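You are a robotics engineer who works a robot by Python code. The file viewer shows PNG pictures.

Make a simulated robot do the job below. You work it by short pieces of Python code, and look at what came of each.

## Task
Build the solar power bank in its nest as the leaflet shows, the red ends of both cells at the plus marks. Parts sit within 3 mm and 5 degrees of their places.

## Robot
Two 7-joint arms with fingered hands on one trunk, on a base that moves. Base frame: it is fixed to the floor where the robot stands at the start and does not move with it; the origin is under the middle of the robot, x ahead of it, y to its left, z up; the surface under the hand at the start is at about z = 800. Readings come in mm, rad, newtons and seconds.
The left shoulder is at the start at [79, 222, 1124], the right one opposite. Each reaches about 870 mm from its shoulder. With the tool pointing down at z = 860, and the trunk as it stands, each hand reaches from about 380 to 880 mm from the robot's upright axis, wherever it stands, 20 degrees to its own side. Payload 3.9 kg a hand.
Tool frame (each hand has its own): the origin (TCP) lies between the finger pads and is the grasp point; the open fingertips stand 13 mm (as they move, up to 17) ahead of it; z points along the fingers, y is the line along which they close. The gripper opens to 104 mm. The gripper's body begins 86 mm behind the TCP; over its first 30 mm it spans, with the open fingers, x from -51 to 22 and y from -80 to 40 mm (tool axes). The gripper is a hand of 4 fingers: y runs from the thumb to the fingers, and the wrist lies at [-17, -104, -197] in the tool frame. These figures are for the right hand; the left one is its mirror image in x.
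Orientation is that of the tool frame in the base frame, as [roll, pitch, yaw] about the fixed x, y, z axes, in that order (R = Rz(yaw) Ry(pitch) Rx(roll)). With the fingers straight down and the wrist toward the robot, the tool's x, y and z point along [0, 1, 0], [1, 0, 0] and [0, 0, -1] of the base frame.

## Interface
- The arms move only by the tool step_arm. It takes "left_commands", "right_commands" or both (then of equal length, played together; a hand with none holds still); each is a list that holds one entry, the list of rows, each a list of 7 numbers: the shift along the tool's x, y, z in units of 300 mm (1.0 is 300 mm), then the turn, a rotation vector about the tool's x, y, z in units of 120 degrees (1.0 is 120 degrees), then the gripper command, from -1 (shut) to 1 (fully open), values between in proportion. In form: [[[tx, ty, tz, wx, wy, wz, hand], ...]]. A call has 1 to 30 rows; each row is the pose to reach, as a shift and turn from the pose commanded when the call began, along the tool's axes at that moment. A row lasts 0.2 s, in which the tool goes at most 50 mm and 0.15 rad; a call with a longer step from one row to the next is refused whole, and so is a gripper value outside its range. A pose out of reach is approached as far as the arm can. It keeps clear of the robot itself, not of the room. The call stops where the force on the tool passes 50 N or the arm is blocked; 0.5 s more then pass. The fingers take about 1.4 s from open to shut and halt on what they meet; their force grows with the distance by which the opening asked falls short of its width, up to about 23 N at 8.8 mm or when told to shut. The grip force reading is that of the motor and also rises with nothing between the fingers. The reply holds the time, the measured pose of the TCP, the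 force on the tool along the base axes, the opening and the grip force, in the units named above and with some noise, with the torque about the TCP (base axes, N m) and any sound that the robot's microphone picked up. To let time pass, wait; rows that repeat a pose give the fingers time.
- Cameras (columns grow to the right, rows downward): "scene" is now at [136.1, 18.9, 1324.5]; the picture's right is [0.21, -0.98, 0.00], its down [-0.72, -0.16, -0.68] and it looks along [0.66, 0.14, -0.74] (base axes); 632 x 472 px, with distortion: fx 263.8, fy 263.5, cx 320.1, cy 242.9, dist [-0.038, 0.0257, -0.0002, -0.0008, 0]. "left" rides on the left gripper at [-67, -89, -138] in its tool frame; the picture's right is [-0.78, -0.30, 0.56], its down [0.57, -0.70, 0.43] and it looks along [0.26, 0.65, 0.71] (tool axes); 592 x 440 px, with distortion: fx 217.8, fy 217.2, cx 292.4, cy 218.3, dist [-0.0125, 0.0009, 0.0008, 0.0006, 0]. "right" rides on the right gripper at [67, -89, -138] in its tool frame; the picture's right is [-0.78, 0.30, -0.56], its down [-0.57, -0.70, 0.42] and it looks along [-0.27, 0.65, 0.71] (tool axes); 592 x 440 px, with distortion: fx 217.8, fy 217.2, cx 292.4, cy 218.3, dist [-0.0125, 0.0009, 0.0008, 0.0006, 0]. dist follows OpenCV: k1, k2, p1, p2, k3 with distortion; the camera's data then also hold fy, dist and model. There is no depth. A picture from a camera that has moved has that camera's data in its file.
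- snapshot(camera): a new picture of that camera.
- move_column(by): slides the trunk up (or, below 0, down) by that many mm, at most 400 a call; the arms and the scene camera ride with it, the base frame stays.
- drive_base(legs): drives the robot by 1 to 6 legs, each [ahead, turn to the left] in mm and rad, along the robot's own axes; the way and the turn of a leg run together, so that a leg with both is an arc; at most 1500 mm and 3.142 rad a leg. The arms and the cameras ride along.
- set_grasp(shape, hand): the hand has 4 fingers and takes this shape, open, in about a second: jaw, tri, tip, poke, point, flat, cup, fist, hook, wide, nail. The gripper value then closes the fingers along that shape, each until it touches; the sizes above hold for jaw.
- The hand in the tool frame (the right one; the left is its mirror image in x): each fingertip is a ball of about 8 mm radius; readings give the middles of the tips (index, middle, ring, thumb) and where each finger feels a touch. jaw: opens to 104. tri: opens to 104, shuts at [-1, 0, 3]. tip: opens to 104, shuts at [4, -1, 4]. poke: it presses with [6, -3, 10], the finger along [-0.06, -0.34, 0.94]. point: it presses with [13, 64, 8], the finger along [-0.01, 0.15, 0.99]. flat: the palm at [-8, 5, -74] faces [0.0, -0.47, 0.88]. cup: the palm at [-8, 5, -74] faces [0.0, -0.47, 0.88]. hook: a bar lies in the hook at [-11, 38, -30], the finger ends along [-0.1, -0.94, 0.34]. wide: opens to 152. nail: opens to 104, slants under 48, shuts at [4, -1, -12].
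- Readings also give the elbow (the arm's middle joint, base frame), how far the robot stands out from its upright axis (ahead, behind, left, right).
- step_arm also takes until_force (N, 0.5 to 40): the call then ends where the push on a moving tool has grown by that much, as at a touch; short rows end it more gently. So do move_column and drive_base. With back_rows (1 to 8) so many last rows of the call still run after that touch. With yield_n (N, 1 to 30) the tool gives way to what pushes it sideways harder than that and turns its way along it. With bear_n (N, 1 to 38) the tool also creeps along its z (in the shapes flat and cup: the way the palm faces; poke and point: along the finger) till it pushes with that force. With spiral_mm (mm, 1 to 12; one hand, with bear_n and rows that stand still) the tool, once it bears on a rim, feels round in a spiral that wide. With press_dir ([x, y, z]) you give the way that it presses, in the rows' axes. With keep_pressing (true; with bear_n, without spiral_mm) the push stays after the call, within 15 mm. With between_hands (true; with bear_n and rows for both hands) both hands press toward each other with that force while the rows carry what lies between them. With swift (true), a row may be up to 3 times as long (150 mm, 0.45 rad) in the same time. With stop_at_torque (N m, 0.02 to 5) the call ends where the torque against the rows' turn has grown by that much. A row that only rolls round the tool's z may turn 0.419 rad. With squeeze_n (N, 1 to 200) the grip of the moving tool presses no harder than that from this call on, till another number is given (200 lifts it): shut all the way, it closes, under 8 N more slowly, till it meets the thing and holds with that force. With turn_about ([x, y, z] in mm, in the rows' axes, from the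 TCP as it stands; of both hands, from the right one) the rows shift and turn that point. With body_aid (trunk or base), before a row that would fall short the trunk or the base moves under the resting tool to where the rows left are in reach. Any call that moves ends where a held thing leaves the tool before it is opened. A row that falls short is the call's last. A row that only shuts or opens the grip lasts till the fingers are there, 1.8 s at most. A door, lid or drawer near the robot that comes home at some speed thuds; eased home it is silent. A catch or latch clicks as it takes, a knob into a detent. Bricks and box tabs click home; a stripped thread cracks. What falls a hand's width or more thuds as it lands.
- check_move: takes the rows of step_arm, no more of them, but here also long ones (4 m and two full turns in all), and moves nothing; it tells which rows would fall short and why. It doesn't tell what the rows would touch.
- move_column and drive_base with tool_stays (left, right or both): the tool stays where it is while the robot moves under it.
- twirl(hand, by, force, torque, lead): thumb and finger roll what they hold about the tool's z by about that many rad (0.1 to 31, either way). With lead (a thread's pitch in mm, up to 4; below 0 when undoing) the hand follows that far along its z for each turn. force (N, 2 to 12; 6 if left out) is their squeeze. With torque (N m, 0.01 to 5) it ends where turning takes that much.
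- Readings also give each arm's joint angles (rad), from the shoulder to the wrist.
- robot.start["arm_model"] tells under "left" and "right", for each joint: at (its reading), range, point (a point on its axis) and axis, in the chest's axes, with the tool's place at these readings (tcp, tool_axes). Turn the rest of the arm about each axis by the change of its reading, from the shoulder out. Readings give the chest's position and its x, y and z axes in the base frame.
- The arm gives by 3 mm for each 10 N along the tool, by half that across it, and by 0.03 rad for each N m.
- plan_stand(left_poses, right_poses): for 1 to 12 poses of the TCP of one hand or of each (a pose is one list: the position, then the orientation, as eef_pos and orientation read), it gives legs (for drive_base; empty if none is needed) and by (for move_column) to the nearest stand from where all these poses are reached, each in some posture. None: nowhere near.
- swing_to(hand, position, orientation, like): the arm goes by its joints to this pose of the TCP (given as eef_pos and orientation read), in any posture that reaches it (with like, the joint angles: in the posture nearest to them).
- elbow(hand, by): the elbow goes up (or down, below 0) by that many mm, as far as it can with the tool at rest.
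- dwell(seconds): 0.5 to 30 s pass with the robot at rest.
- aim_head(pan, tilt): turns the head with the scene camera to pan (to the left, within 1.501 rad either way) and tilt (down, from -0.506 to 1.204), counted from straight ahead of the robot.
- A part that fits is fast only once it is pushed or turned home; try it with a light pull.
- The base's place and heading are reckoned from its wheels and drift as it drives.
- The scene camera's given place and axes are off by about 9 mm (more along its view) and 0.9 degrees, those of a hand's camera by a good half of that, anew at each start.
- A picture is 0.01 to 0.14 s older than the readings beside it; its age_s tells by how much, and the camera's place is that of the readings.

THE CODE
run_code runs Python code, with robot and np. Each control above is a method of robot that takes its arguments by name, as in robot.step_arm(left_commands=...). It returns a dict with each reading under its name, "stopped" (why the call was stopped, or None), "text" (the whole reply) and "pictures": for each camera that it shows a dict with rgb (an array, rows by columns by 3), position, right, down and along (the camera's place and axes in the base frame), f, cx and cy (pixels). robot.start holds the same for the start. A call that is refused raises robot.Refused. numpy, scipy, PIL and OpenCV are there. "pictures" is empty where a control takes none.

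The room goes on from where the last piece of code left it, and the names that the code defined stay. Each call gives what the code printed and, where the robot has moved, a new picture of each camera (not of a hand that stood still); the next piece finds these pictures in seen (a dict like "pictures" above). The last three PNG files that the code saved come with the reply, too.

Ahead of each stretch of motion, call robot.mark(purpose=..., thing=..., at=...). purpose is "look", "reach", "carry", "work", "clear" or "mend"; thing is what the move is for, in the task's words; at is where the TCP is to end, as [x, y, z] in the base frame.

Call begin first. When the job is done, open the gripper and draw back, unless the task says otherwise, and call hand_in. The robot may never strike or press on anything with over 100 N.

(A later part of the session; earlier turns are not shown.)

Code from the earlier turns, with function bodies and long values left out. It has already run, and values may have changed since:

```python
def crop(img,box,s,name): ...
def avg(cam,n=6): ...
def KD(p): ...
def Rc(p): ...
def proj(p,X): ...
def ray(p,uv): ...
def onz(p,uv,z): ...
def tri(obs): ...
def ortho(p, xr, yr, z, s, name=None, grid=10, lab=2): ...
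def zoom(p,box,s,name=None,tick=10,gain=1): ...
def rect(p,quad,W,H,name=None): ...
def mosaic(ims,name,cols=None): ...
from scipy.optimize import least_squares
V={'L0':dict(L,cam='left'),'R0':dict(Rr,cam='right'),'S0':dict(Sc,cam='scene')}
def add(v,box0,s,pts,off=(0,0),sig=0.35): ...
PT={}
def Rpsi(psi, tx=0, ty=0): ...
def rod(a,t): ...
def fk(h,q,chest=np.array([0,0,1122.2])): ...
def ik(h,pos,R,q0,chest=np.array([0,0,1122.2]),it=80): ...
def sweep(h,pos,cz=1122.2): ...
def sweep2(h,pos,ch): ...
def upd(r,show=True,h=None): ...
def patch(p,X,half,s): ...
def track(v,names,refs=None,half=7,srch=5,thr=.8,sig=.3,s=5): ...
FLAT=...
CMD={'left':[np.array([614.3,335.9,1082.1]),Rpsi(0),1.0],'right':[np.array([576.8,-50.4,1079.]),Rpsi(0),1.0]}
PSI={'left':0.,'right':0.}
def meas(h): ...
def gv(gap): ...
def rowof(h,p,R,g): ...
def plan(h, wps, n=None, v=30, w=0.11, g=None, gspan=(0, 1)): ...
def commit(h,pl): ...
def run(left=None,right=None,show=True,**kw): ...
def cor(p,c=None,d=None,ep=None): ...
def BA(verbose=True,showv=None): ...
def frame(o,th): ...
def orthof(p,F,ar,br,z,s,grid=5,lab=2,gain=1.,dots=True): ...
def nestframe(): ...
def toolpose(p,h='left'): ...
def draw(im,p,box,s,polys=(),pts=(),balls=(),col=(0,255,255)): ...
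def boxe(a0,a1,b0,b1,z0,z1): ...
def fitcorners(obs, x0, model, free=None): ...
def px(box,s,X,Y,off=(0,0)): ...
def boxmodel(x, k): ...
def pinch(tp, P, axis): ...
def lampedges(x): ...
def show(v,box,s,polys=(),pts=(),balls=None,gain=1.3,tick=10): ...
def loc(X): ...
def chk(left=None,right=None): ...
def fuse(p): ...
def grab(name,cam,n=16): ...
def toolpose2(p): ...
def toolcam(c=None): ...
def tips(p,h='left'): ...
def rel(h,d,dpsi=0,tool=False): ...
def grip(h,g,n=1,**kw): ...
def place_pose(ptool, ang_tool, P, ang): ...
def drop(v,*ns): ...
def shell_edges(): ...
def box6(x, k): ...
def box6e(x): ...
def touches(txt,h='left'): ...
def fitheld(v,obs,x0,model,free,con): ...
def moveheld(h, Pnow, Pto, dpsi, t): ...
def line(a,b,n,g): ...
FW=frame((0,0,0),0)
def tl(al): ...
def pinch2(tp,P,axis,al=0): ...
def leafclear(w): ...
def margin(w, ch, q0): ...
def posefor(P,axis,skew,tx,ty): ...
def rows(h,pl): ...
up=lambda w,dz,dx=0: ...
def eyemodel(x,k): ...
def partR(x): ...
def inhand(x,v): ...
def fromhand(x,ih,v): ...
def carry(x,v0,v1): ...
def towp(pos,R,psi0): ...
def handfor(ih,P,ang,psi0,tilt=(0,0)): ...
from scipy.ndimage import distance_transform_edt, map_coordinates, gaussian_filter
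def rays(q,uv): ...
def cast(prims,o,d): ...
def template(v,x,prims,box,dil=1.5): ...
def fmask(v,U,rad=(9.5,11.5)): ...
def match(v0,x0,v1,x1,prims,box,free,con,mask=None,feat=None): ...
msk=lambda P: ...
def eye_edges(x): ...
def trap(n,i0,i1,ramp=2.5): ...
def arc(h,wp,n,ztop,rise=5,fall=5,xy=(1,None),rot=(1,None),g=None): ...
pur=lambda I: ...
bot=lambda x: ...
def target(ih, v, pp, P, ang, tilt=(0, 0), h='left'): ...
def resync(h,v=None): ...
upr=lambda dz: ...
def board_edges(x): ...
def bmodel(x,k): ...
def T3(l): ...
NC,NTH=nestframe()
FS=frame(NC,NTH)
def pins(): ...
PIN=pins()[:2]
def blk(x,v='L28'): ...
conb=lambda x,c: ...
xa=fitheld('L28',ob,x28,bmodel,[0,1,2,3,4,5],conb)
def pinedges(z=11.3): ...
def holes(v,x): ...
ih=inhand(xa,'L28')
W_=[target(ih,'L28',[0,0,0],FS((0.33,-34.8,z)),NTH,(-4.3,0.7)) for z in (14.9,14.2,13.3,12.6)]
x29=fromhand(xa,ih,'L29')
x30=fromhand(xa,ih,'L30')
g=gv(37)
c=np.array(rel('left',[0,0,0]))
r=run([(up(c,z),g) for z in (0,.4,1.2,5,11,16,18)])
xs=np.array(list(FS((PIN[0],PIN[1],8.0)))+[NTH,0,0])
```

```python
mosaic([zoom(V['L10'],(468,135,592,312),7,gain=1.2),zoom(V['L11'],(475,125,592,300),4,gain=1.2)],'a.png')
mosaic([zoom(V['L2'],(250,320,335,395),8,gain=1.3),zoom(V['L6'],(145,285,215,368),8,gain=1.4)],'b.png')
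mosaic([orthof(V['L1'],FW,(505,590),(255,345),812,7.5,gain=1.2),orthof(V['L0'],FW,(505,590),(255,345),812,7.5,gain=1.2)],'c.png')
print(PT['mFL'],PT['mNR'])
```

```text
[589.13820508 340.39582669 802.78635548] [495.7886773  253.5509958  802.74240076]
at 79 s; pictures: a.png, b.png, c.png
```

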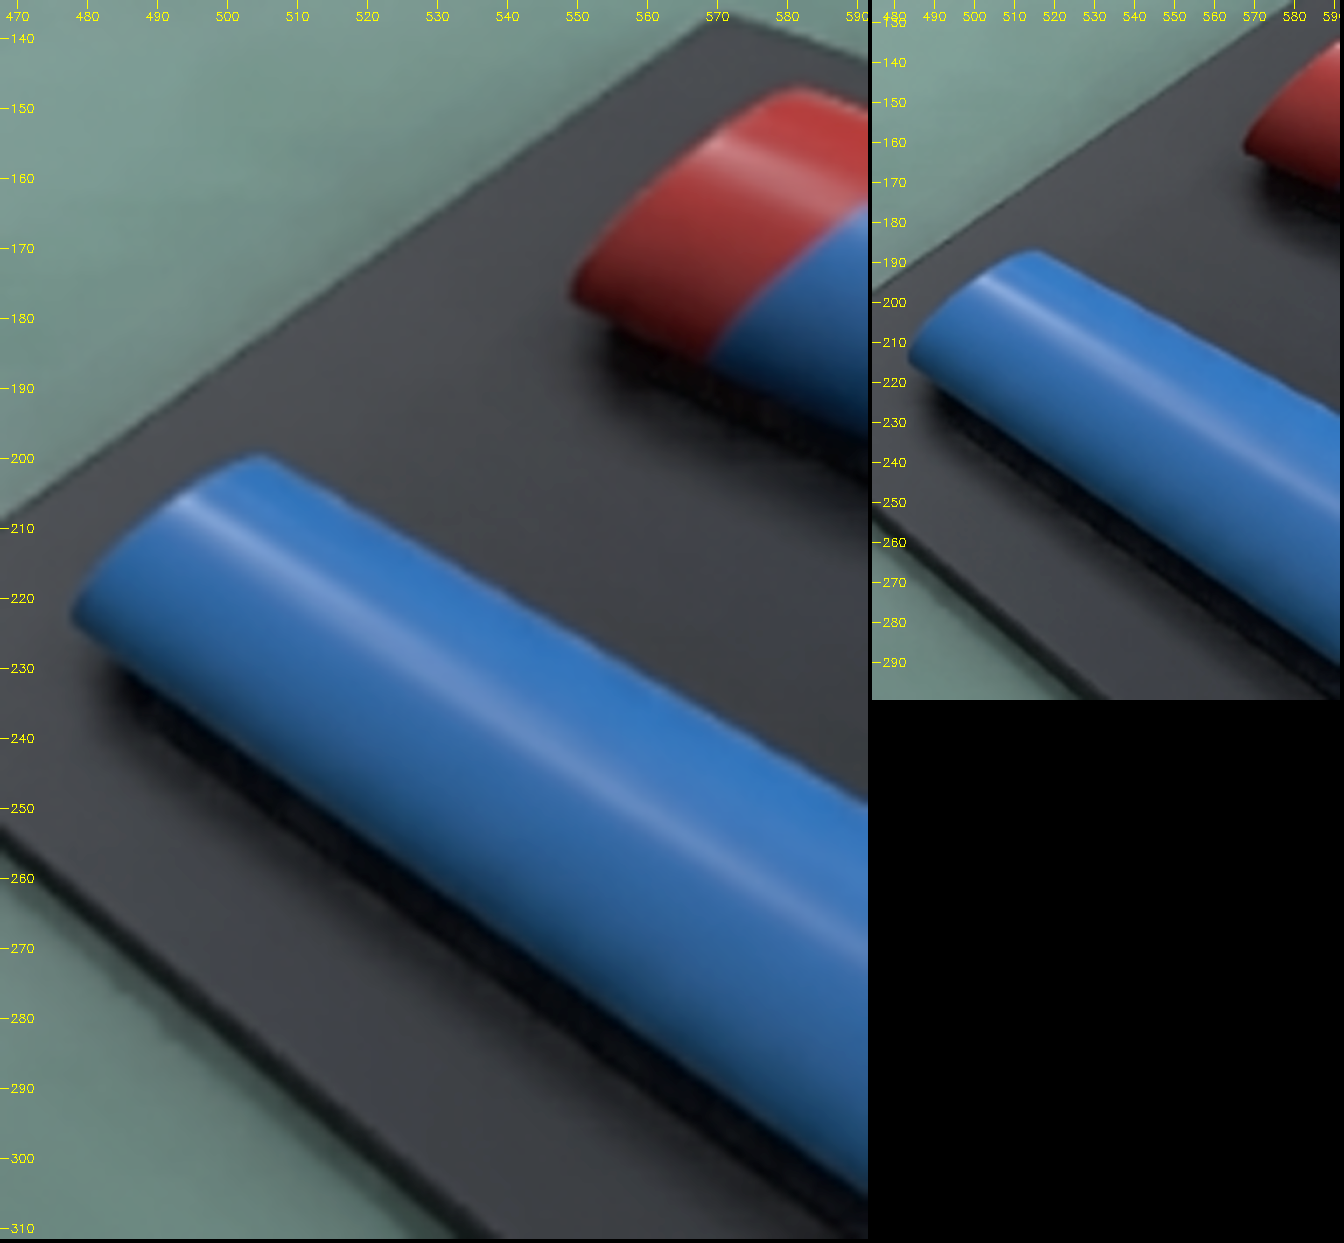

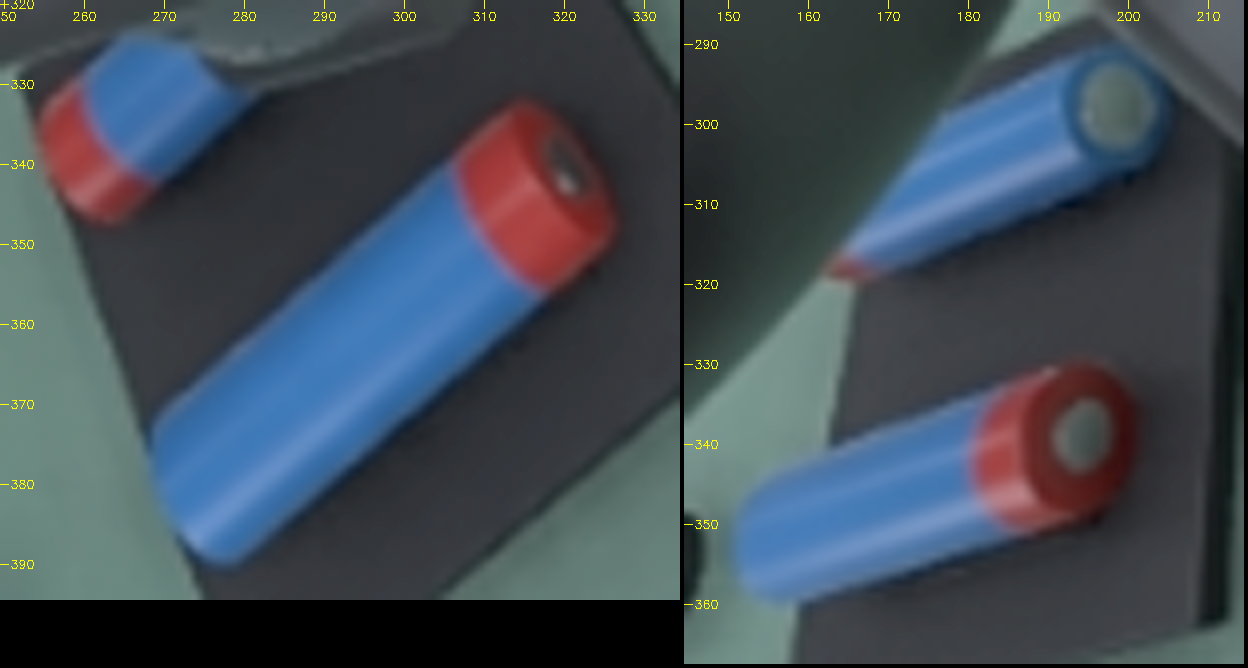

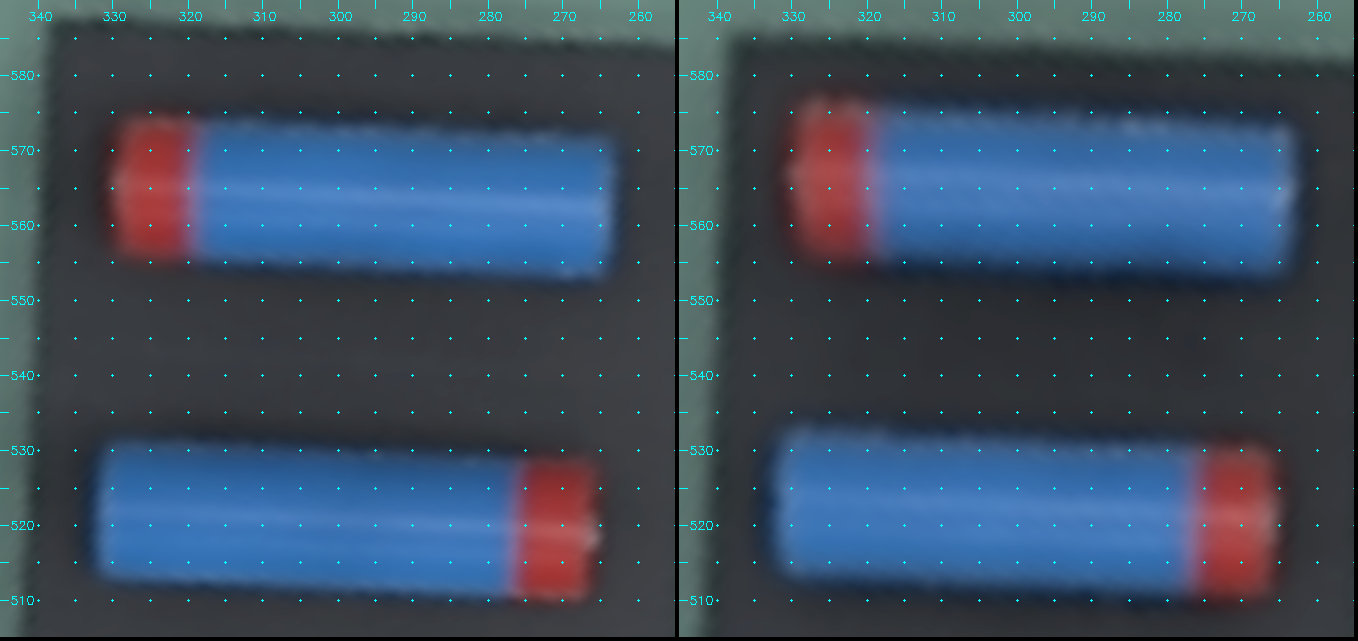

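```python
w=(563,292,875,-182.6,0,0)
pl=arc('left',w,12,885,rise=5,fall=4,xy=(1,12),rot=(1,12))
if chk(pl+[(np.array([564,297,812,-182.6,0,0]),gv(37))]):
    robot.mark(purpose='reach',thing='far cell',at=[564,297,815])
    r=run(pl)
    r=upd(robot.set_grasp(shape='tri',hand='left'),h='left'); CMD['left'][2]=1.0; print(r['left_fingertips'])
    p=grab('L32','left'); track('L32',FLAT,srch=4)
```

```text
max step mm 39 deg 1.4
['every row is in reach']
left t 81.4 pos [562.4, 292.9, 872.6] psi 177.8 z [ 0.002 -0.004 -1.   ] F [-0.6, -0.3, -0.8] T [-0.02, -0.01, -0.01] gap 37.5 gf 0.0 stop None
   | left joints allow a turn about the tool's z of: [0.873, -2.443]
   meas-cmd left [-0.6  0.9 -2.4] [-0.24 -0.14  0.41] tips [-9.7, 26.9, -11.3] [-1.4, -27.6, -12.8] q [1.538, 1.293, -1.667, 1.826, 2.162, -1.723, -2.433]
left t 82.3 pos [562.5, 292.6, 872.8] psi 177.8 z [ 0.004 -0.004 -1.   ] F [-0.5, -0.1, -0.8] T [-0.01, 0.02, -0.01] gap 93.9 gf 0.0 stop None
[[-12.2, 58.0, 2.4], [10.6, 54.8, 5.2], [29.7, -7.6, -54.1], [-0.3, -59.0, 2.0]]
L32 pFL 0.99 (0.6 1.2); pFR 0.99 (0.8 -0.0); pNR 0.93 (2.0 -2.1); sFL 0.97 (0.7 0.6); sFR 0.97 (1.6 1.8); plusF 0.85 (0.0 0.7); plusN 0.86 (-0.5 0.7); mFL 0.97 (3.0 0.8); mNL 0.99 (-0.3 0.6); mNR 0.94 (-0.3 0.2)
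at 82 s; pictures: scene, left
```

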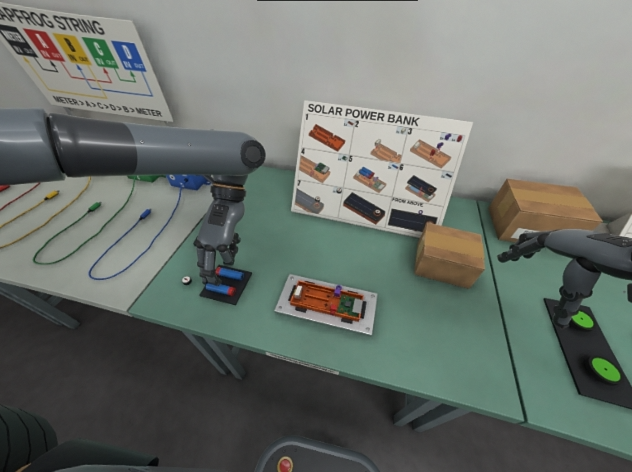

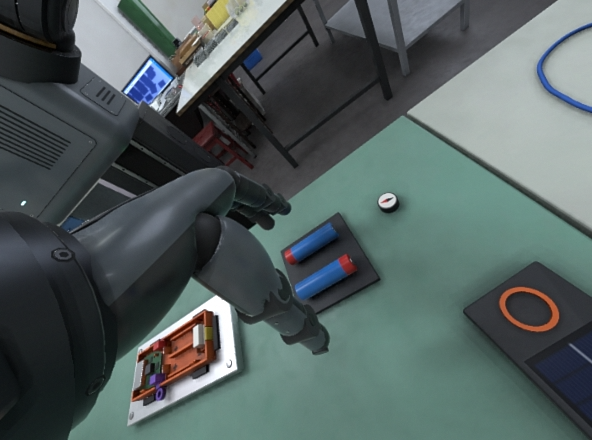

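```python
drop('L32','mFL','pNR'); nm=BA(False); NC,NTH=nestframe(); FS=frame(NC,NTH)
w=(564.3,297,839,-182.8,0,0)
r=run([(q,gv(29)) for q,_ in plan('left',[w],n=6)])
print(r['left_fingertips'])
p=grab('L33','left'); track('L33',FLAT,refs=['L32'],srch=4); nm=BA(False)
RC=9.2
def cell_curves(x,q):
    Rp=partR(x); o=Rp.T@(q['position']-x[:3]); D=np.hypot(o[0],o[2]); ph=np.arctan2(o[2],o[0]); dl=np.arccos(RC/D)
    ring=lambda b,an:np.c_[RC*np.cos(an),np.full(len(an),b),RC*np.sin(an)]
    bs=np.linspace(-21,31,27); an=np.linspace(ph-dl*.85,ph+dl*.85,15); Lh=x[6]/2 if len(x)>6 else 32.5; bd=x[7] if len(x)>7 else -22.5
    C={'s1':np.c_[np.full(27,RC*np.cos(ph+dl)),bs,np.full(27,RC*np.sin(ph+dl))],'s2':np.c_[np.full(27,RC*np.cos(ph-dl)),bs,np.full(27,RC*np.sin(ph-dl))],'band':ring(bd,an)}
    C['minus']=ring(Lh,an if o[1]<Lh else an+np.pi); C['plus']=ring(-Lh,an if o[1]>-Lh else an+np.pi); C['plusface']=ring(-Lh,np.linspace(0,2*np.pi,25))
    return {k:x[:3]+v@Rp.T for k,v in C.items()}
def cell_edges(x,v): return list(cell_curves(x,cor(V[v])).values())
def cell_fit(vs,x0,free,con=lambda x:[],keys=('s1','s2','band','minus'),ok=lambda v,uv:True,rng=(4,2.5,2)):
    x=np.array(x0,float)
    for rg in rng:
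        M=[]
        for v in vs:
            q=cor(V[v]); I=V[v]['rgb'].astype(float); Bl=(I[...,2]-I[...,0]); C=cell_curves(x,q); cen=proj(q,x[:3]+partR(x)@[0,5,0])
            Bn=Bl/(I[...,2]+I[...,0]+25)
            for k in keys:
                U=proj(q,C[k]); T=np.gradient(U,axis=0); N=np.c_[T[:,1],-T[:,0]]; N/=np.linalg.norm(N,axis=1)[:,None]
                for i,(u,n) in enumerate(zip(U,N)):
                    if not ok(v,u) or u.min()<6 or u[0]>I.shape[1]-6 or u[1]>I.shape[0]-6: continue
                    if n@(u-cen)<0: n=-n
                    s=np.arange(-rg-1.5,rg+1.51,.1); pr=map_coordinates(Bl,(u+s[:,None]*n).T[::-1],order=3); pn=map_coordinates(Bn,(u+s[:,None]*n).T[::-1],order=1)
                    d=-np.gradient(gaussian_filter(pr,5),s); j=15+d[15:-15].argmax()
                    if j in(15,len(s)-16) or pn[max(0,j-18)]<.15 or pn[max(0,j-18)]-pn[min(len(s)-1,j+18)]<.12: continue
                    M.append((v,k,i,u+s[j]*n,n))
        def f(y):
            z=x.copy(); z[free]=y; PC={v:{k:proj(cor(V[v]),c) for k,c in cell_curves(z,cor(V[v])).items()} for v in vs}
            return np.concatenate([[(PC[v][k][i]-u)@n/.5 for v,k,i,u,n in M],con(z)])
        s=least_squares(f,x[free],loss='soft_l1'); x[free]=s.x
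    from collections import Counter
    print('cell',np.round(x,2),{(v,k):(c,round(float(np.mean([s.fun[j]*.5 for j,m in enumerate(M) if m[0]==v and m[1]==k])),2)) for (v,k),c in Counter((m[0],m[1]) for m in M).items()}); return x
xf=np.array([563.8,296.8,812,177.4,0,0,65,-22.5]); xn=np.array([520.8,298.8,812,-2.6,0,0,65,-22.5])
okh=lambda v,u:(v not in('L32','L33') or u[0]>303) and (v!='L2' or u[1]>334)
xf=cell_fit(['L1','L32','L33','L10'],xf,[0,1,2,3,7],ok=okh); xn=cell_fit(['L1','L32','L2','L10'],xn,[0,1,2,3,7],ok=okh)
T=tips(V['L33'])
mosaic([show('L33',(255,195,375,310),10,cell_edges(xf,'L33')+cell_edges(xn,'L33'),balls=[(x,8) for x in T[[0,1,3]]],gain=1.5)],'a.png')
```

```text
left t 84.0 pos [562.7, 297.5, 837.7] psi 177.2 z [ 0.    -0.004 -1.   ] F [-0.1, 0.1, 1.1] T [-0.01, 0.03, 0.02] gap 33.7 gf 4.4 stop None
   | left joints allow a turn about the tool's z of: [0.873, -2.269]
   meas-cmd left [-1.6  0.5 -1.3] [-0.23 -0.02 -0.02] tips [-8.5, 22.0, 4.6] [-0.4, -26.4, 3.1] q [1.471, 1.253, -1.681, 1.789, 2.107, -1.674, -2.466]
[[-8.5, 22.0, 4.6], [11.6, 21.2, 3.6], [29.7, -7.1, -54.9], [-0.4, -26.4, 3.1]]
L33 pFL 1.00 (-0.3 -0.1); sFL 0.95 (-0.5 -1.1); sFR 0.96 (0.3 -0.5); plusF 0.94 (-1.8 -1.7); plusN 0.96 (-2.8 -1.5); mNL 1.00 (-1.2 -0.5)
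cell [563.05 296.68 813.86 177.31   0.     0.    65.   -21.33] {('L1', 's1'): (27, 0.1), ('L1', 's2'): (27, 0.51), ('L1', 'band'): (15, -0.05), ('L1', 'minus'): (15, -0.3), ('L32', 's1'): (25, 0.08), ('L32', 's2'): (21, 0.44), ('L32', 'band'): (14, -0.18), ('L32', 'minus'): (1, 0.5), ('L33', 's1'): (12, 0.0), ('L33', 's2'): (5, 0.4), ('L33', 'band'): (14, 0.2), ('L10', 's1'): (25, 0.49), ('L10', 's2'): (18, 0.17), ('L10', 'minus'): (15, 0.18)}
cell [520.58 297.19 814.62  -2.74   0.     0.    65.   -20.96] {('L1', 's1'): (26, 0.19), ('L1', 's2'): (27, 0.5), ('L1', 'band'): (15, -0.18), ('L1', 'minus'): (15, -0.27), ('L32', 's1'): (17, 0.41), ('L32', 's2'): (24, 0.27), ('L32', 'minus'): (15, 0.58), ('L2', 's1'): (25, 0.46), ('L2', 's2'): (25, 0.2), ('L2', 'band'): (13, -0.38), ('L2', 'minus'): (15, -0.01), ('L10', 's2'): (3, 0.52), ('L10', 'band'): (8, 0.31)}
at 84 s; pictures: scene, left, a.png
```

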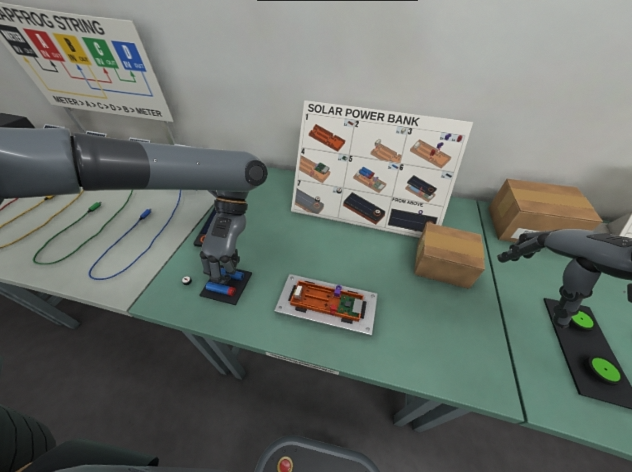

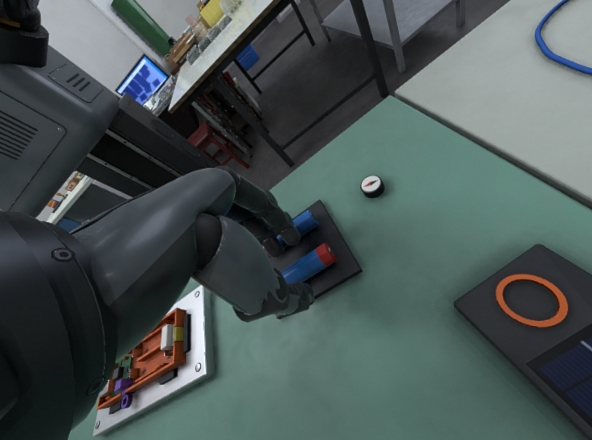

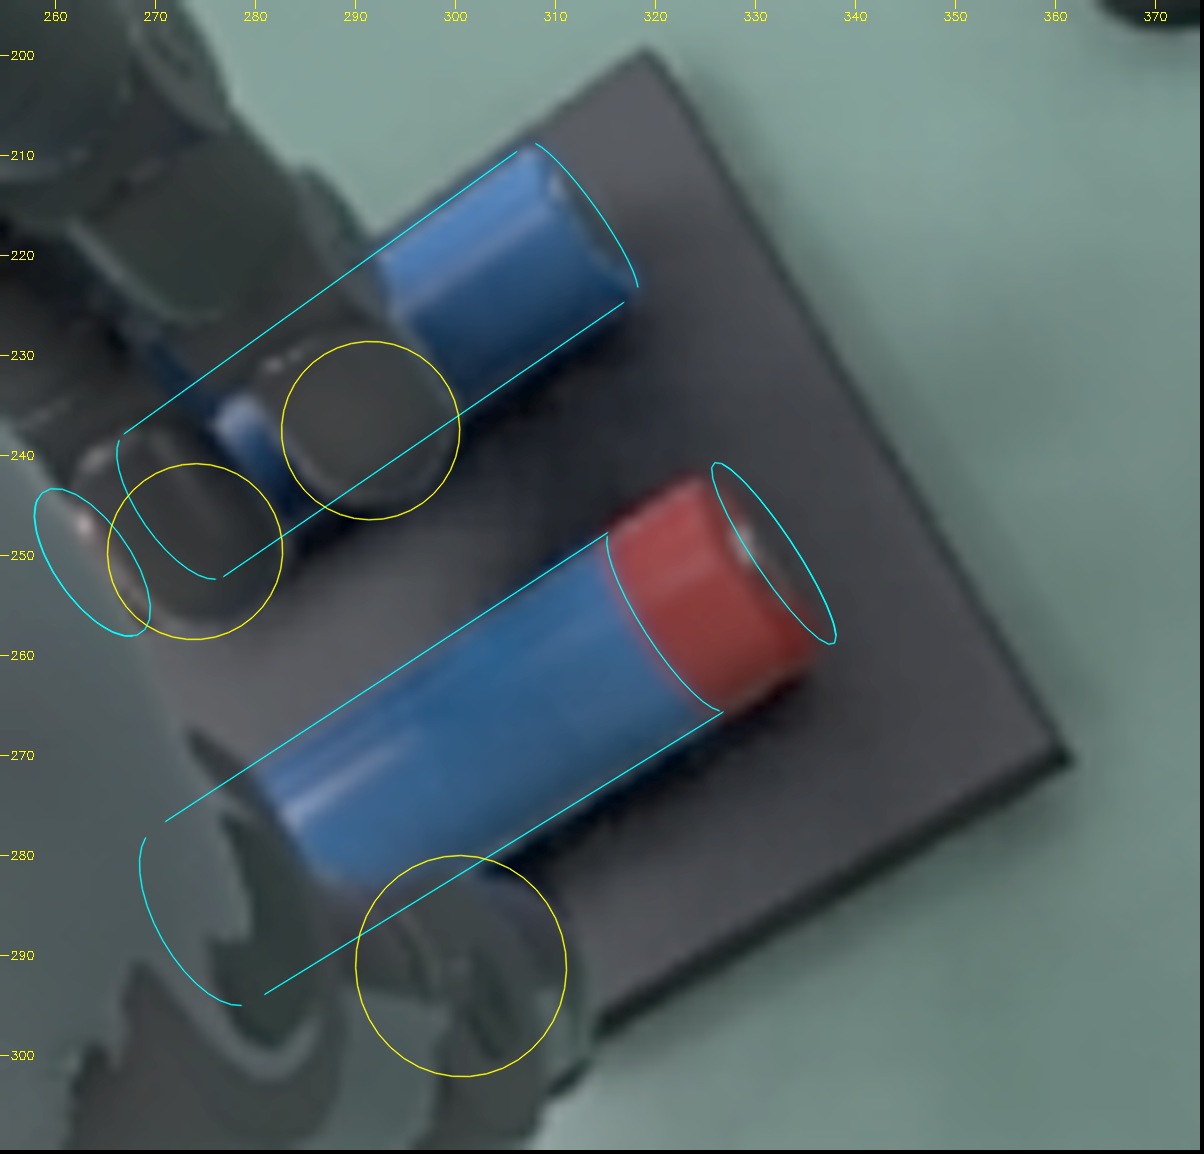

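```python
def cell_fit(vs,x0,free,con=lambda x:[],keys=('s1','s2','band','minus','plus'),ok=lambda v,uv,k:True,rng=(4,2.5,2)):
    x=np.array(x0,float)
    for rg in rng:
        M=[]
        for v in vs:
            q=cor(V[v]); I=gaussian_filter(V[v]['rgb'].astype(float),(.4,.4,0)); C=cell_curves(x,q); cen=proj(q,x[:3]+partR(x)@[0,5,0]); S=I.sum(-1)
            Bn=(I[...,2]-I[...,0])/(S+25)**.7*10; Rn=(I[...,0]-I[...,1])/(S+25)**.7*10
            for k in keys:
                U=proj(q,C[k]); T=np.gradient(U,axis=0); N=np.c_[T[:,1],-T[:,0]]; N/=np.linalg.norm(N,axis=1)[:,None]; F_=Rn if k=='plus' else Bn
                for i,(u,n) in enumerate(zip(U,N)):
                    if not ok(v,u,k) or u.min()<6 or u[0]>I.shape[1]-6 or u[1]>I.shape[0]-6: continue
                    if n@(u-cen)<0: n=-n
                    s=np.arange(-rg-2,rg+2.01,.1); pr=map_coordinates(F_,(u+s[:,None]*n).T[::-1],order=1)
                    d=-np.gradient(gaussian_filter(pr,5),s); j=20+d[20:-20].argmax()
                    if j in(20,len(s)-21) or pr[j-18]<3 or pr[j-18]-pr[j+18]<3: continue
                    M.append((v,k,i,u+s[j]*n,n))
        def f(y):
            z=x.copy(); z[free]=y; PC={v:{k:proj(cor(V[v]),c) for k,c in cell_curves(z,cor(V[v])).items()} for v in vs}
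            return np.concatenate([[(PC[v][k][i]-u)@n/.5 for v,k,i,u,n in M],con(z)])
        s=least_squares(f,x[free],loss='soft_l1'); x[free]=s.x
    from collections import Counter
    print('cell',np.round(x,2),' '.join('%s.%s:%d/%.1f'%(v,k,c,np.mean([s.fun[j]*.5 for j,m in enumerate(M) if m[0]==v and m[1]==k])) for (v,k),c in Counter((m[0],m[1]) for m in M).items())); return x
okh=lambda v,u,k:(v not in('L32','L33') or u[0]>(303 if v=='L33' else 287) or k=='s1' and u[1]>250 and u[0]>285) and (v!='L2' or u[1]>334)
xf[2]=xn[2]=812.2
for fr in ([0,1,2,3,6,7],[0,1,3,6,7]):
    xf[2]=xn[2]=812.2
    xf=cell_fit(['L1','L32','L33','L10','L11'],xf,fr,ok=okh); xn=cell_fit(['L1','L32','L2','L10'],xn,fr,ok=okh)
mosaic([show('L33',(275,200,345,300),7,cell_edges(xf,'L33')+cell_edges(xn,'L33'),balls=[],gain=1.7),show('L2',(250,320,335,395),9,cell_edges(xf,'L2')+cell_edges(xn,'L2'),balls=[],gain=1.7)],'a.png')
```

```text
cell [563.09 295.46 813.89 177.05   0.     0.    63.13 -22.71] L1.s1:27/-0.2 L1.s2:27/-0.4 L1.band:15/-0.1 L1.minus:15/-0.9 L1.plus:15/-0.8 L32.s1:23/0.5 L32.s2:27/-0.0 L32.band:15/-0.2 L32.minus:15/-0.0 L32.plus:15/0.3 L33.s1:15/0.8 L33.s2:6/-0.9 L33.band:15/0.2 L33.plus:12/0.6 L10.s1:26/-0.5 L10.s2:18/-0.6 L10.minus:15/0.4 L11.s1:21/-1.5 L11.s2:14/0.2 L11.minus:15/0.0
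cell [520.22 298.65 814.13  -2.48   0.     0.    63.8  -22.56] L1.s1:27/-0.4 L1.s2:27/-0.5 L1.band:15/-0.2 L1.minus:15/-0.7 L1.plus:15/-0.6 L32.s1:27/0.1 L32.s2:26/-0.1 L32.band:15/0.0 L32.minus:11/0.9 L32.plus:7/0.3 L2.s1:26/-0.2 L2.s2:26/-0.7 L2.band:14/-0.2 L2.minus:15/-0.1 L2.plus:11/-0.3 L10.s2:3/-0.6 L10.band:8/0.3 L10.plus:15/0.3
cell [562.52 295.07 812.2  176.53   0.     0.    63.4  -22.84] L1.s1:27/-0.9 L1.s2:27/0.2 L1.band:15/-0.4 L1.minus:14/-0.4 L1.plus:15/-1.1 L32.s1:25/0.4 L32.s2:27/-0.3 L32.band:15/-0.1 L32.minus:15/-0.3 L32.plus:15/0.3 L33.s1:14/1.1 L33.s2:6/-1.5 L33.band:15/0.4 L33.plus:11/0.6 L10.s1:27/-0.8 L10.s2:18/-0.9 L10.minus:15/0.4 L11.s1:19/-1.2 L11.s2:14/-0.4 L11.minus:15/-0.0
cell [520.1  299.08 812.2   -3.42   0.     0.    65.45 -23.07] L1.s1:27/-0.3 L1.s2:27/-0.6 L1.band:15/-0.2 L1.minus:15/-0.1 L1.plus:15/-0.3 L32.s1:27/-0.9 L32.s2:27/0.5 L32.band:15/-0.4 L32.minus:4/1.7 L32.plus:7/0.3 L2.s1:26/0.4 L2.s2:18/-0.5 L2.band:13/0.5 L2.minus:15/-0.1 L2.plus:9/0.4 L10.s2:2/0.9 L10.band:9/0.2 L10.plus:13/0.1
at 84 s; pictures: a.png
```

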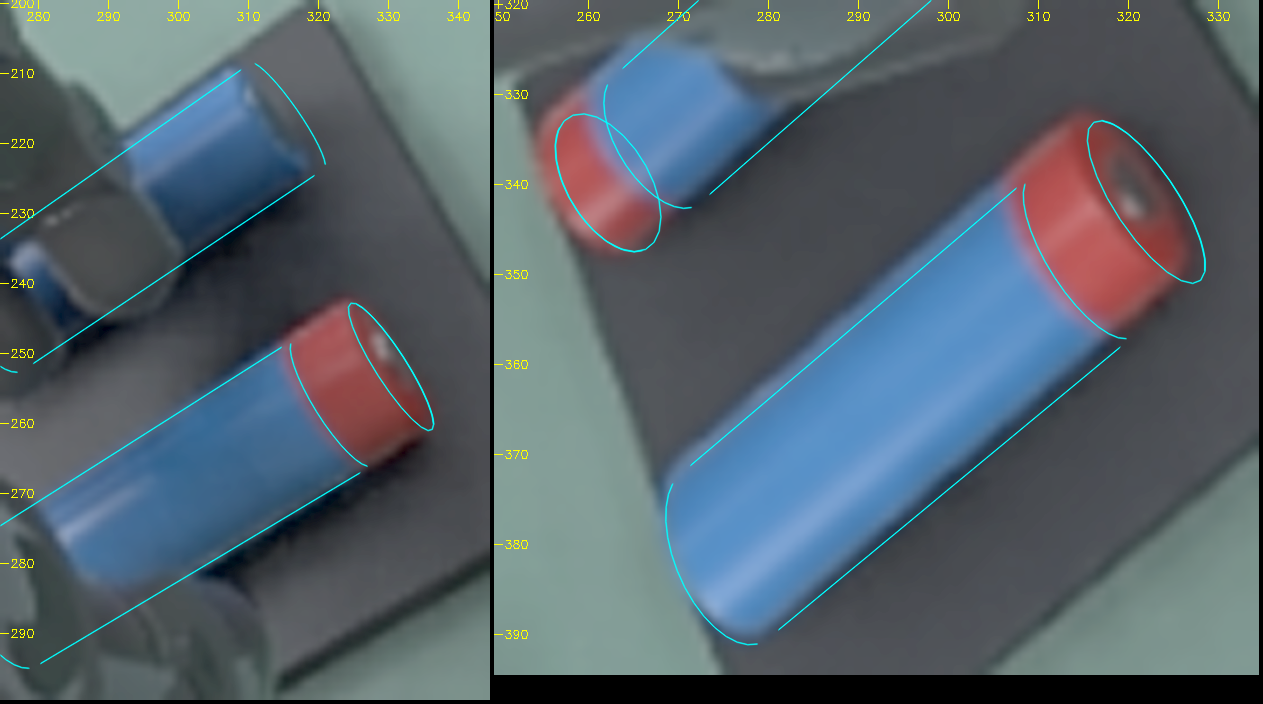

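```python
xf=np.array([563.1,295.6,813.7,177.2,0,0,64,-22.7]); xn=np.array([520.3,298.5,813.7,-2.6,0,0,64,-22.7])
t,R=toolpose2(V['L33']); d=np.array([561.7,295.7,817.0])-t; print(t,d)
c=np.array(rel('left',[0,0,0])); w=np.array(rel('left',d)); g=CMD['left'][2]
robot.mark(purpose='reach',thing='far cell',at=list(w[:3]))
r=run(line(c,up(w,12),2,g)+line(up(w,12),up(w,3),2,g)+line(up(w,3),w,2,g),until_force=2)
if r['stopped']: resync('left')
r=grip('left',-1,squeeze_n=10); print(r['left_fingertips'])
p=grab('L34','left'); track('L34',FLAT,refs=['L33'],srch=4); nm=BA(False)
mosaic([show('L34',(255,195,355,310),9,cell_edges(xf,'L34'),balls=[],gain=1.7)],'a.png')
```

```text
[563.51775227 297.19780029 837.39672119] [ -1.81775227  -1.49780029 -20.39672119]
left t 85.4 pos [560.3, 295.7, 827.4] psi 177.2 z [-0.002 -0.006 -1.   ] F [0.3, 0.0, 0.3] T [0.02, 0.06, -0.02] gap 30.1 gf 0.1 stop stopped in row 4 (left hand): the force on the tool changed by as much as was asked; the commanded pose now lies on the row's line, as far along as the tool got
   | left_touch: [-, [11.5, 37.9, 2.8], -, -] | left joints allow a turn about the tool's z of: [0.873, -2.269] | stopped in row 4 (left hand): the force on the tool changed by as much as was asked; the commanded pose now lies on the row's line, as far along as the tool got
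   meas-cmd left [0. 0. 0.] [-0.34  0.11 -0.02] tips [-8.5, 22.0, 4.6] [-0.5, -23.4, 2.4] q [1.47, 1.236, -1.71, 1.785, 2.103, -1.642, -2.471]
left t 87.0 pos [560.1, 295.9, 827.6] psi 177.3 z [ 0.001 -0.003 -1.   ] F [0.0, -0.6, 0.9] T [0.0, -0.03, -0.01] gap 9.7 gf 5.0 stop None
   | left_mean force: [-0.05, -0.06, 0.96] | left_touch: [[-8.4, 5.6, 7.5], [11.4, 4.7, 6.3], -, [0.4, -11.9, 6.8]] | right_mean force: [-0.29, -0.08, 0.16] | left joints allow a turn about the tool's z of: [0.873, -2.269]
   meas-cmd left [-0.2  0.2  0.2] [ 0.16 -0.19  0.12] tips [-8.3, 10.2, 3.4] [-0.5, -17.3, 2.7] q [1.471, 1.237, -1.71, 1.787, 2.101, -1.641, -2.47]
[[-8.3, 10.2, 3.4], [11.0, 10.8, 3.9], [29.9, -6.8, -53.4], [-0.5, -17.3, 2.7]]
L34 pFL 1.00 (-0.3 0.0); sFL 0.98 (-0.4 -0.6); plusF 0.98 (-1.8 -1.7); plusN 0.97 (-3.1 -2.1); mNL 1.00 (-1.6 0.7)
at 87 s; pictures: scene, left, a.png
```

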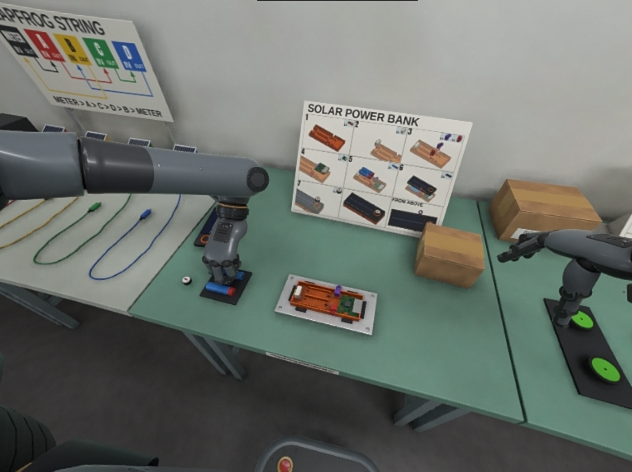

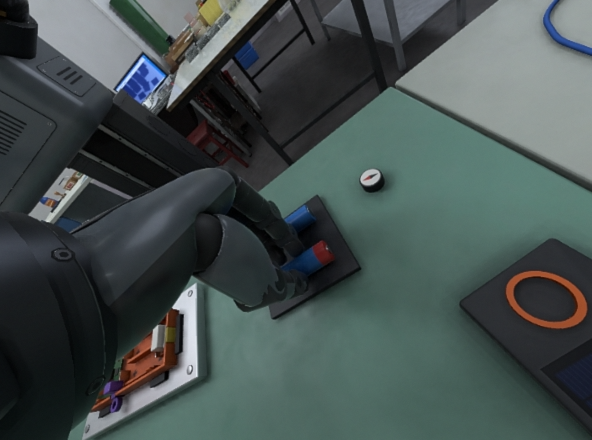

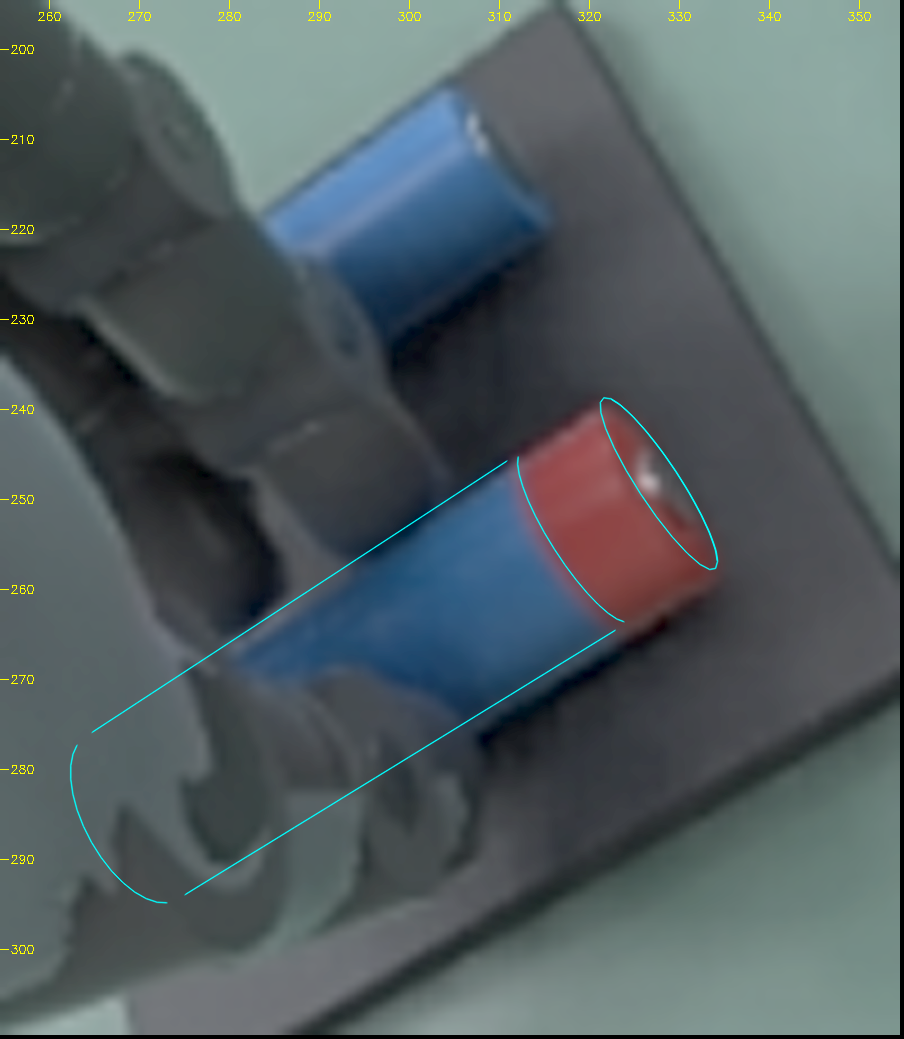

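```python
cc=np.array([563.5,295.9,815.4]); Rn=Rpsi(PSI['left'],-9,0); t,R=toolpose2(V['L34'])
tn=cc-Rn@np.array([0,-1.6,7.7]); w=np.concatenate([CMD['left'][0]+tn-t,[PSI['left'],-9,0]]); c=np.array(rel('left',[0,0,0])); print(c,w)
g=gv(21); m=(c+w)/2; m[2]=c[2]; m[:2]=w[:2]*.8+c[:2]*.2; m[4]=-6
pl=[(c,g),(m,g)]+line(m,w,3,g)
robot.mark(purpose='mend',thing='far cell',at=list(w[:3]))
if chk(pl):
    r=run(pl,until_force=2.5)
    if r['stopped']: resync('left')
    else:
        r=grip('left',-1,squeeze_n=10); print(r['left_fingertips'])
        p=grab('L35','left'); track('L35',FLAT,refs=['L33','L34'],srch=4); nm=BA(False)
        mosaic([show('L35',(255,195,355,310),9,cell_edges(xf,'L35'),balls=[],gain=1.7)],'a.png')
```

```text
[ 560.3         295.7         827.4        -182.81943657   -0.09125123    0.34377482] [ 562.25739293  295.74973929  823.8841922  -182.81943657   -9.            0.        ]
['every row is in reach']
left t 89.3 pos [561.5, 295.6, 822.9] psi 177.3 z [-0.16   0.008 -0.987] F [-0.4, 0.3, -0.6] T [-0.01, 0.01, 0.05] gap 21.0 gf 0.0 stop None
   | left joints allow a turn about the tool's z of: [0.698, -2.443]
   meas-cmd left [-0.8 -0.1 -1. ] [0.01 0.2  0.11] tips [-9.2, 18.2, 4.5] [0.8, -19.1, 3.1] q [1.438, 1.114, -1.703, 1.599, 2.183, -1.789, -2.517]
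left t 90.5 pos [563.4, 295.9, 823.8] psi 177.3 z [-0.158  0.007 -0.987] F [1.0, -0.7, 0.9] T [0.0, -0.03, -0.01] gap 12.8 gf 10.1 stop None
   | left_mean force: [0.47, 0.21, 0.43] | left_touch: [[-7.9, 8.2, 5.1], [11.3, 7.8, 5.4], -, [0.0, -8.5, 4.9]] | right_mean force: [0.11, -0.01, 0.0] | left joints allow a turn about the tool's z of: [0.698, -2.443]
   meas-cmd left [ 1.1  0.2 -0.1] [0.   0.09 0.11] tips [-8.1, 13.7, 4.1] [-0.4, -14.8, 3.5] q [1.438, 1.112, -1.703, 1.595, 2.183, -1.791, -2.517]
[[-8.1, 13.7, 4.1], [10.7, 13.2, 4.3], [30.8, -6.9, -55.7], [-0.4, -14.8, 3.5]]
L35 pFL 0.99 (-0.4 0.3); sFL 0.95 (-0.3 -0.3); plusF 0.90 (-2.6 -1.1); mNL 1.00 (-1.4 0.2)
at 90 s; pictures: scene, left, a.png
```

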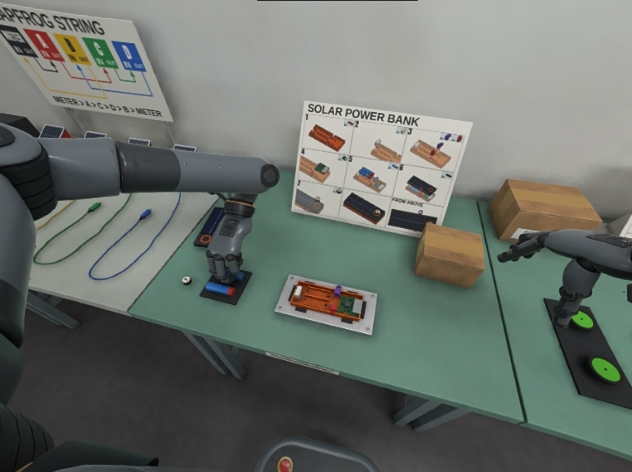

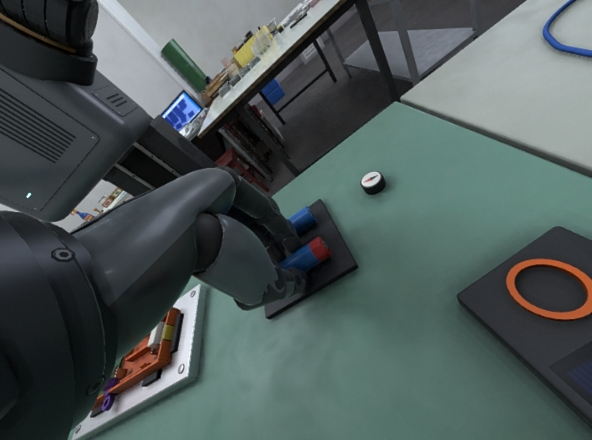

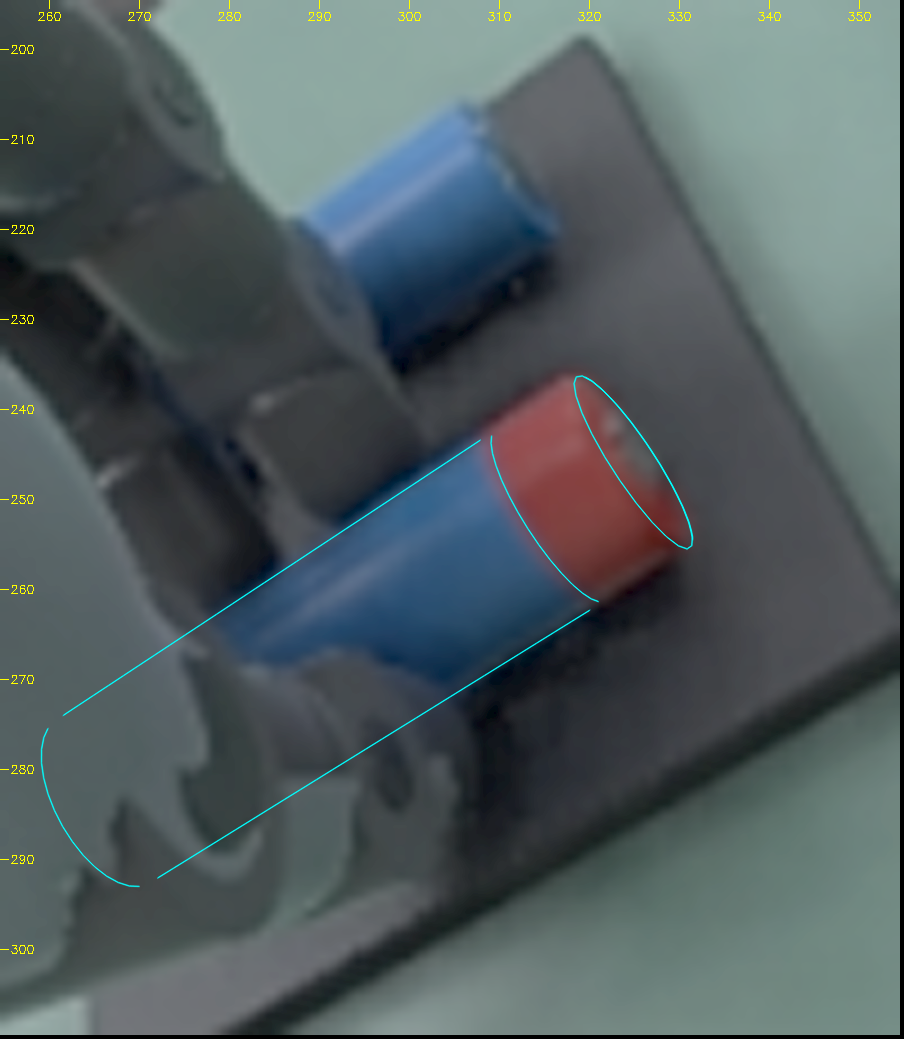

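```python
import inspect
from PIL import Image
im=show('L35',(200,100,520,400),3,polys=cell_edges(xf,'L35'))
print(type(im))
mosaic([im],'a.png',1)
```

```text
<class 'numpy.ndarray'>
at 90 s; pictures: a.png
```

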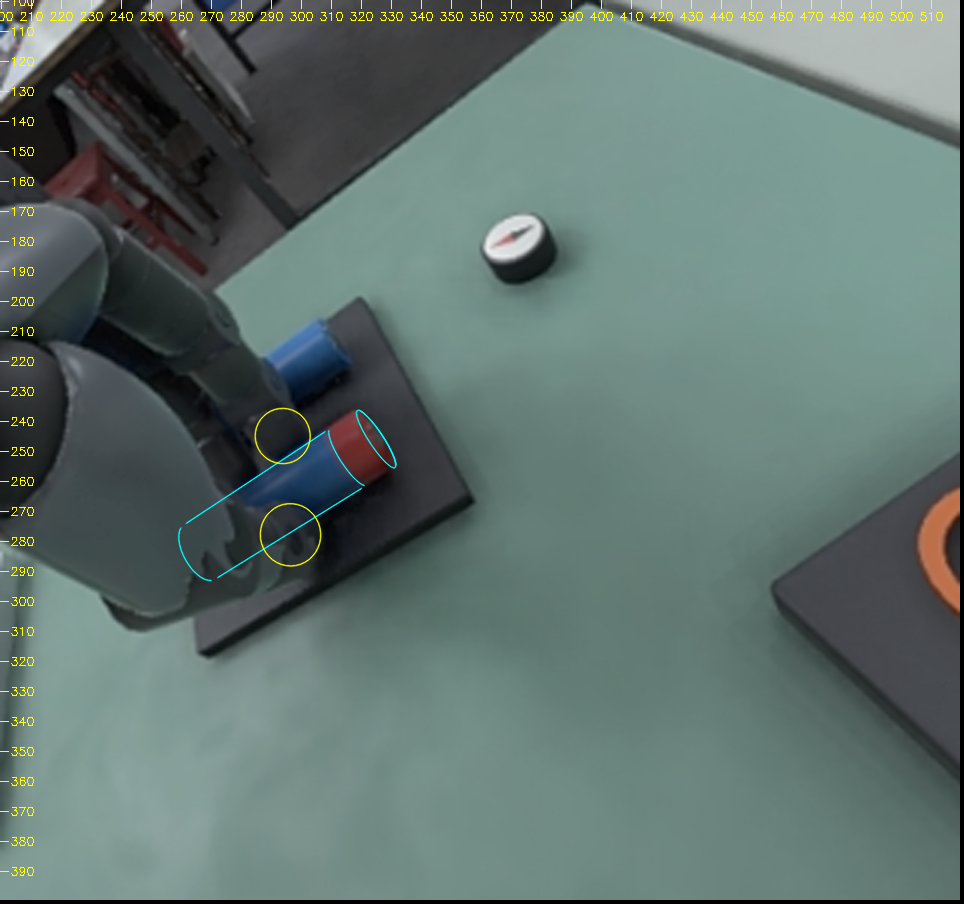

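```python
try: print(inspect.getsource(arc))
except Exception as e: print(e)
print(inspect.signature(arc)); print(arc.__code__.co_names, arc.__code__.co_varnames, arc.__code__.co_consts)
print(NC,NTH,RC)
im1=show('R10',(200,100,480,330),4,balls=[])
grab('S10','scene')
im2=zoom(V['S10'],(100,120,460,360),3)
mosaic([im1,im2],'a.png',1)
```

```text
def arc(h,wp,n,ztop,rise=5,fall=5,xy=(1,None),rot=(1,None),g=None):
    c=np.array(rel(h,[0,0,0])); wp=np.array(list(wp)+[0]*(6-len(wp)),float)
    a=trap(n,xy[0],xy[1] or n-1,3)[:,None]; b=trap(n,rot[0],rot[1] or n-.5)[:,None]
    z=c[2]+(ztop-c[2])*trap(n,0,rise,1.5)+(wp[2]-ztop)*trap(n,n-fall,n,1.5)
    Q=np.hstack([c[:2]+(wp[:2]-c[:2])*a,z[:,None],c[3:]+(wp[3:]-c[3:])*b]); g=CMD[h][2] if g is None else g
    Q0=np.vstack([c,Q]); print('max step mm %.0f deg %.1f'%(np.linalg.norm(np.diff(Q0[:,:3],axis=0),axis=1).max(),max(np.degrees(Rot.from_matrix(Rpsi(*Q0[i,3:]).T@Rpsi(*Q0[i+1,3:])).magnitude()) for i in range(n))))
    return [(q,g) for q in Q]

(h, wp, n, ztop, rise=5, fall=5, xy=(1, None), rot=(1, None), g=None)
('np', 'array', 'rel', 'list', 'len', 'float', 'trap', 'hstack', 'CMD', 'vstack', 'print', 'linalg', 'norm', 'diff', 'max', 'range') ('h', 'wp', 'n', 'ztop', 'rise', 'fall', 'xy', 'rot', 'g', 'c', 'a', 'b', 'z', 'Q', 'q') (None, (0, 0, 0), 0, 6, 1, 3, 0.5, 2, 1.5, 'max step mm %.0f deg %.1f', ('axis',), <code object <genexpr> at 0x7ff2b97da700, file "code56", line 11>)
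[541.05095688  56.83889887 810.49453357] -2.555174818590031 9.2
at 90 s; pictures: a.png
```

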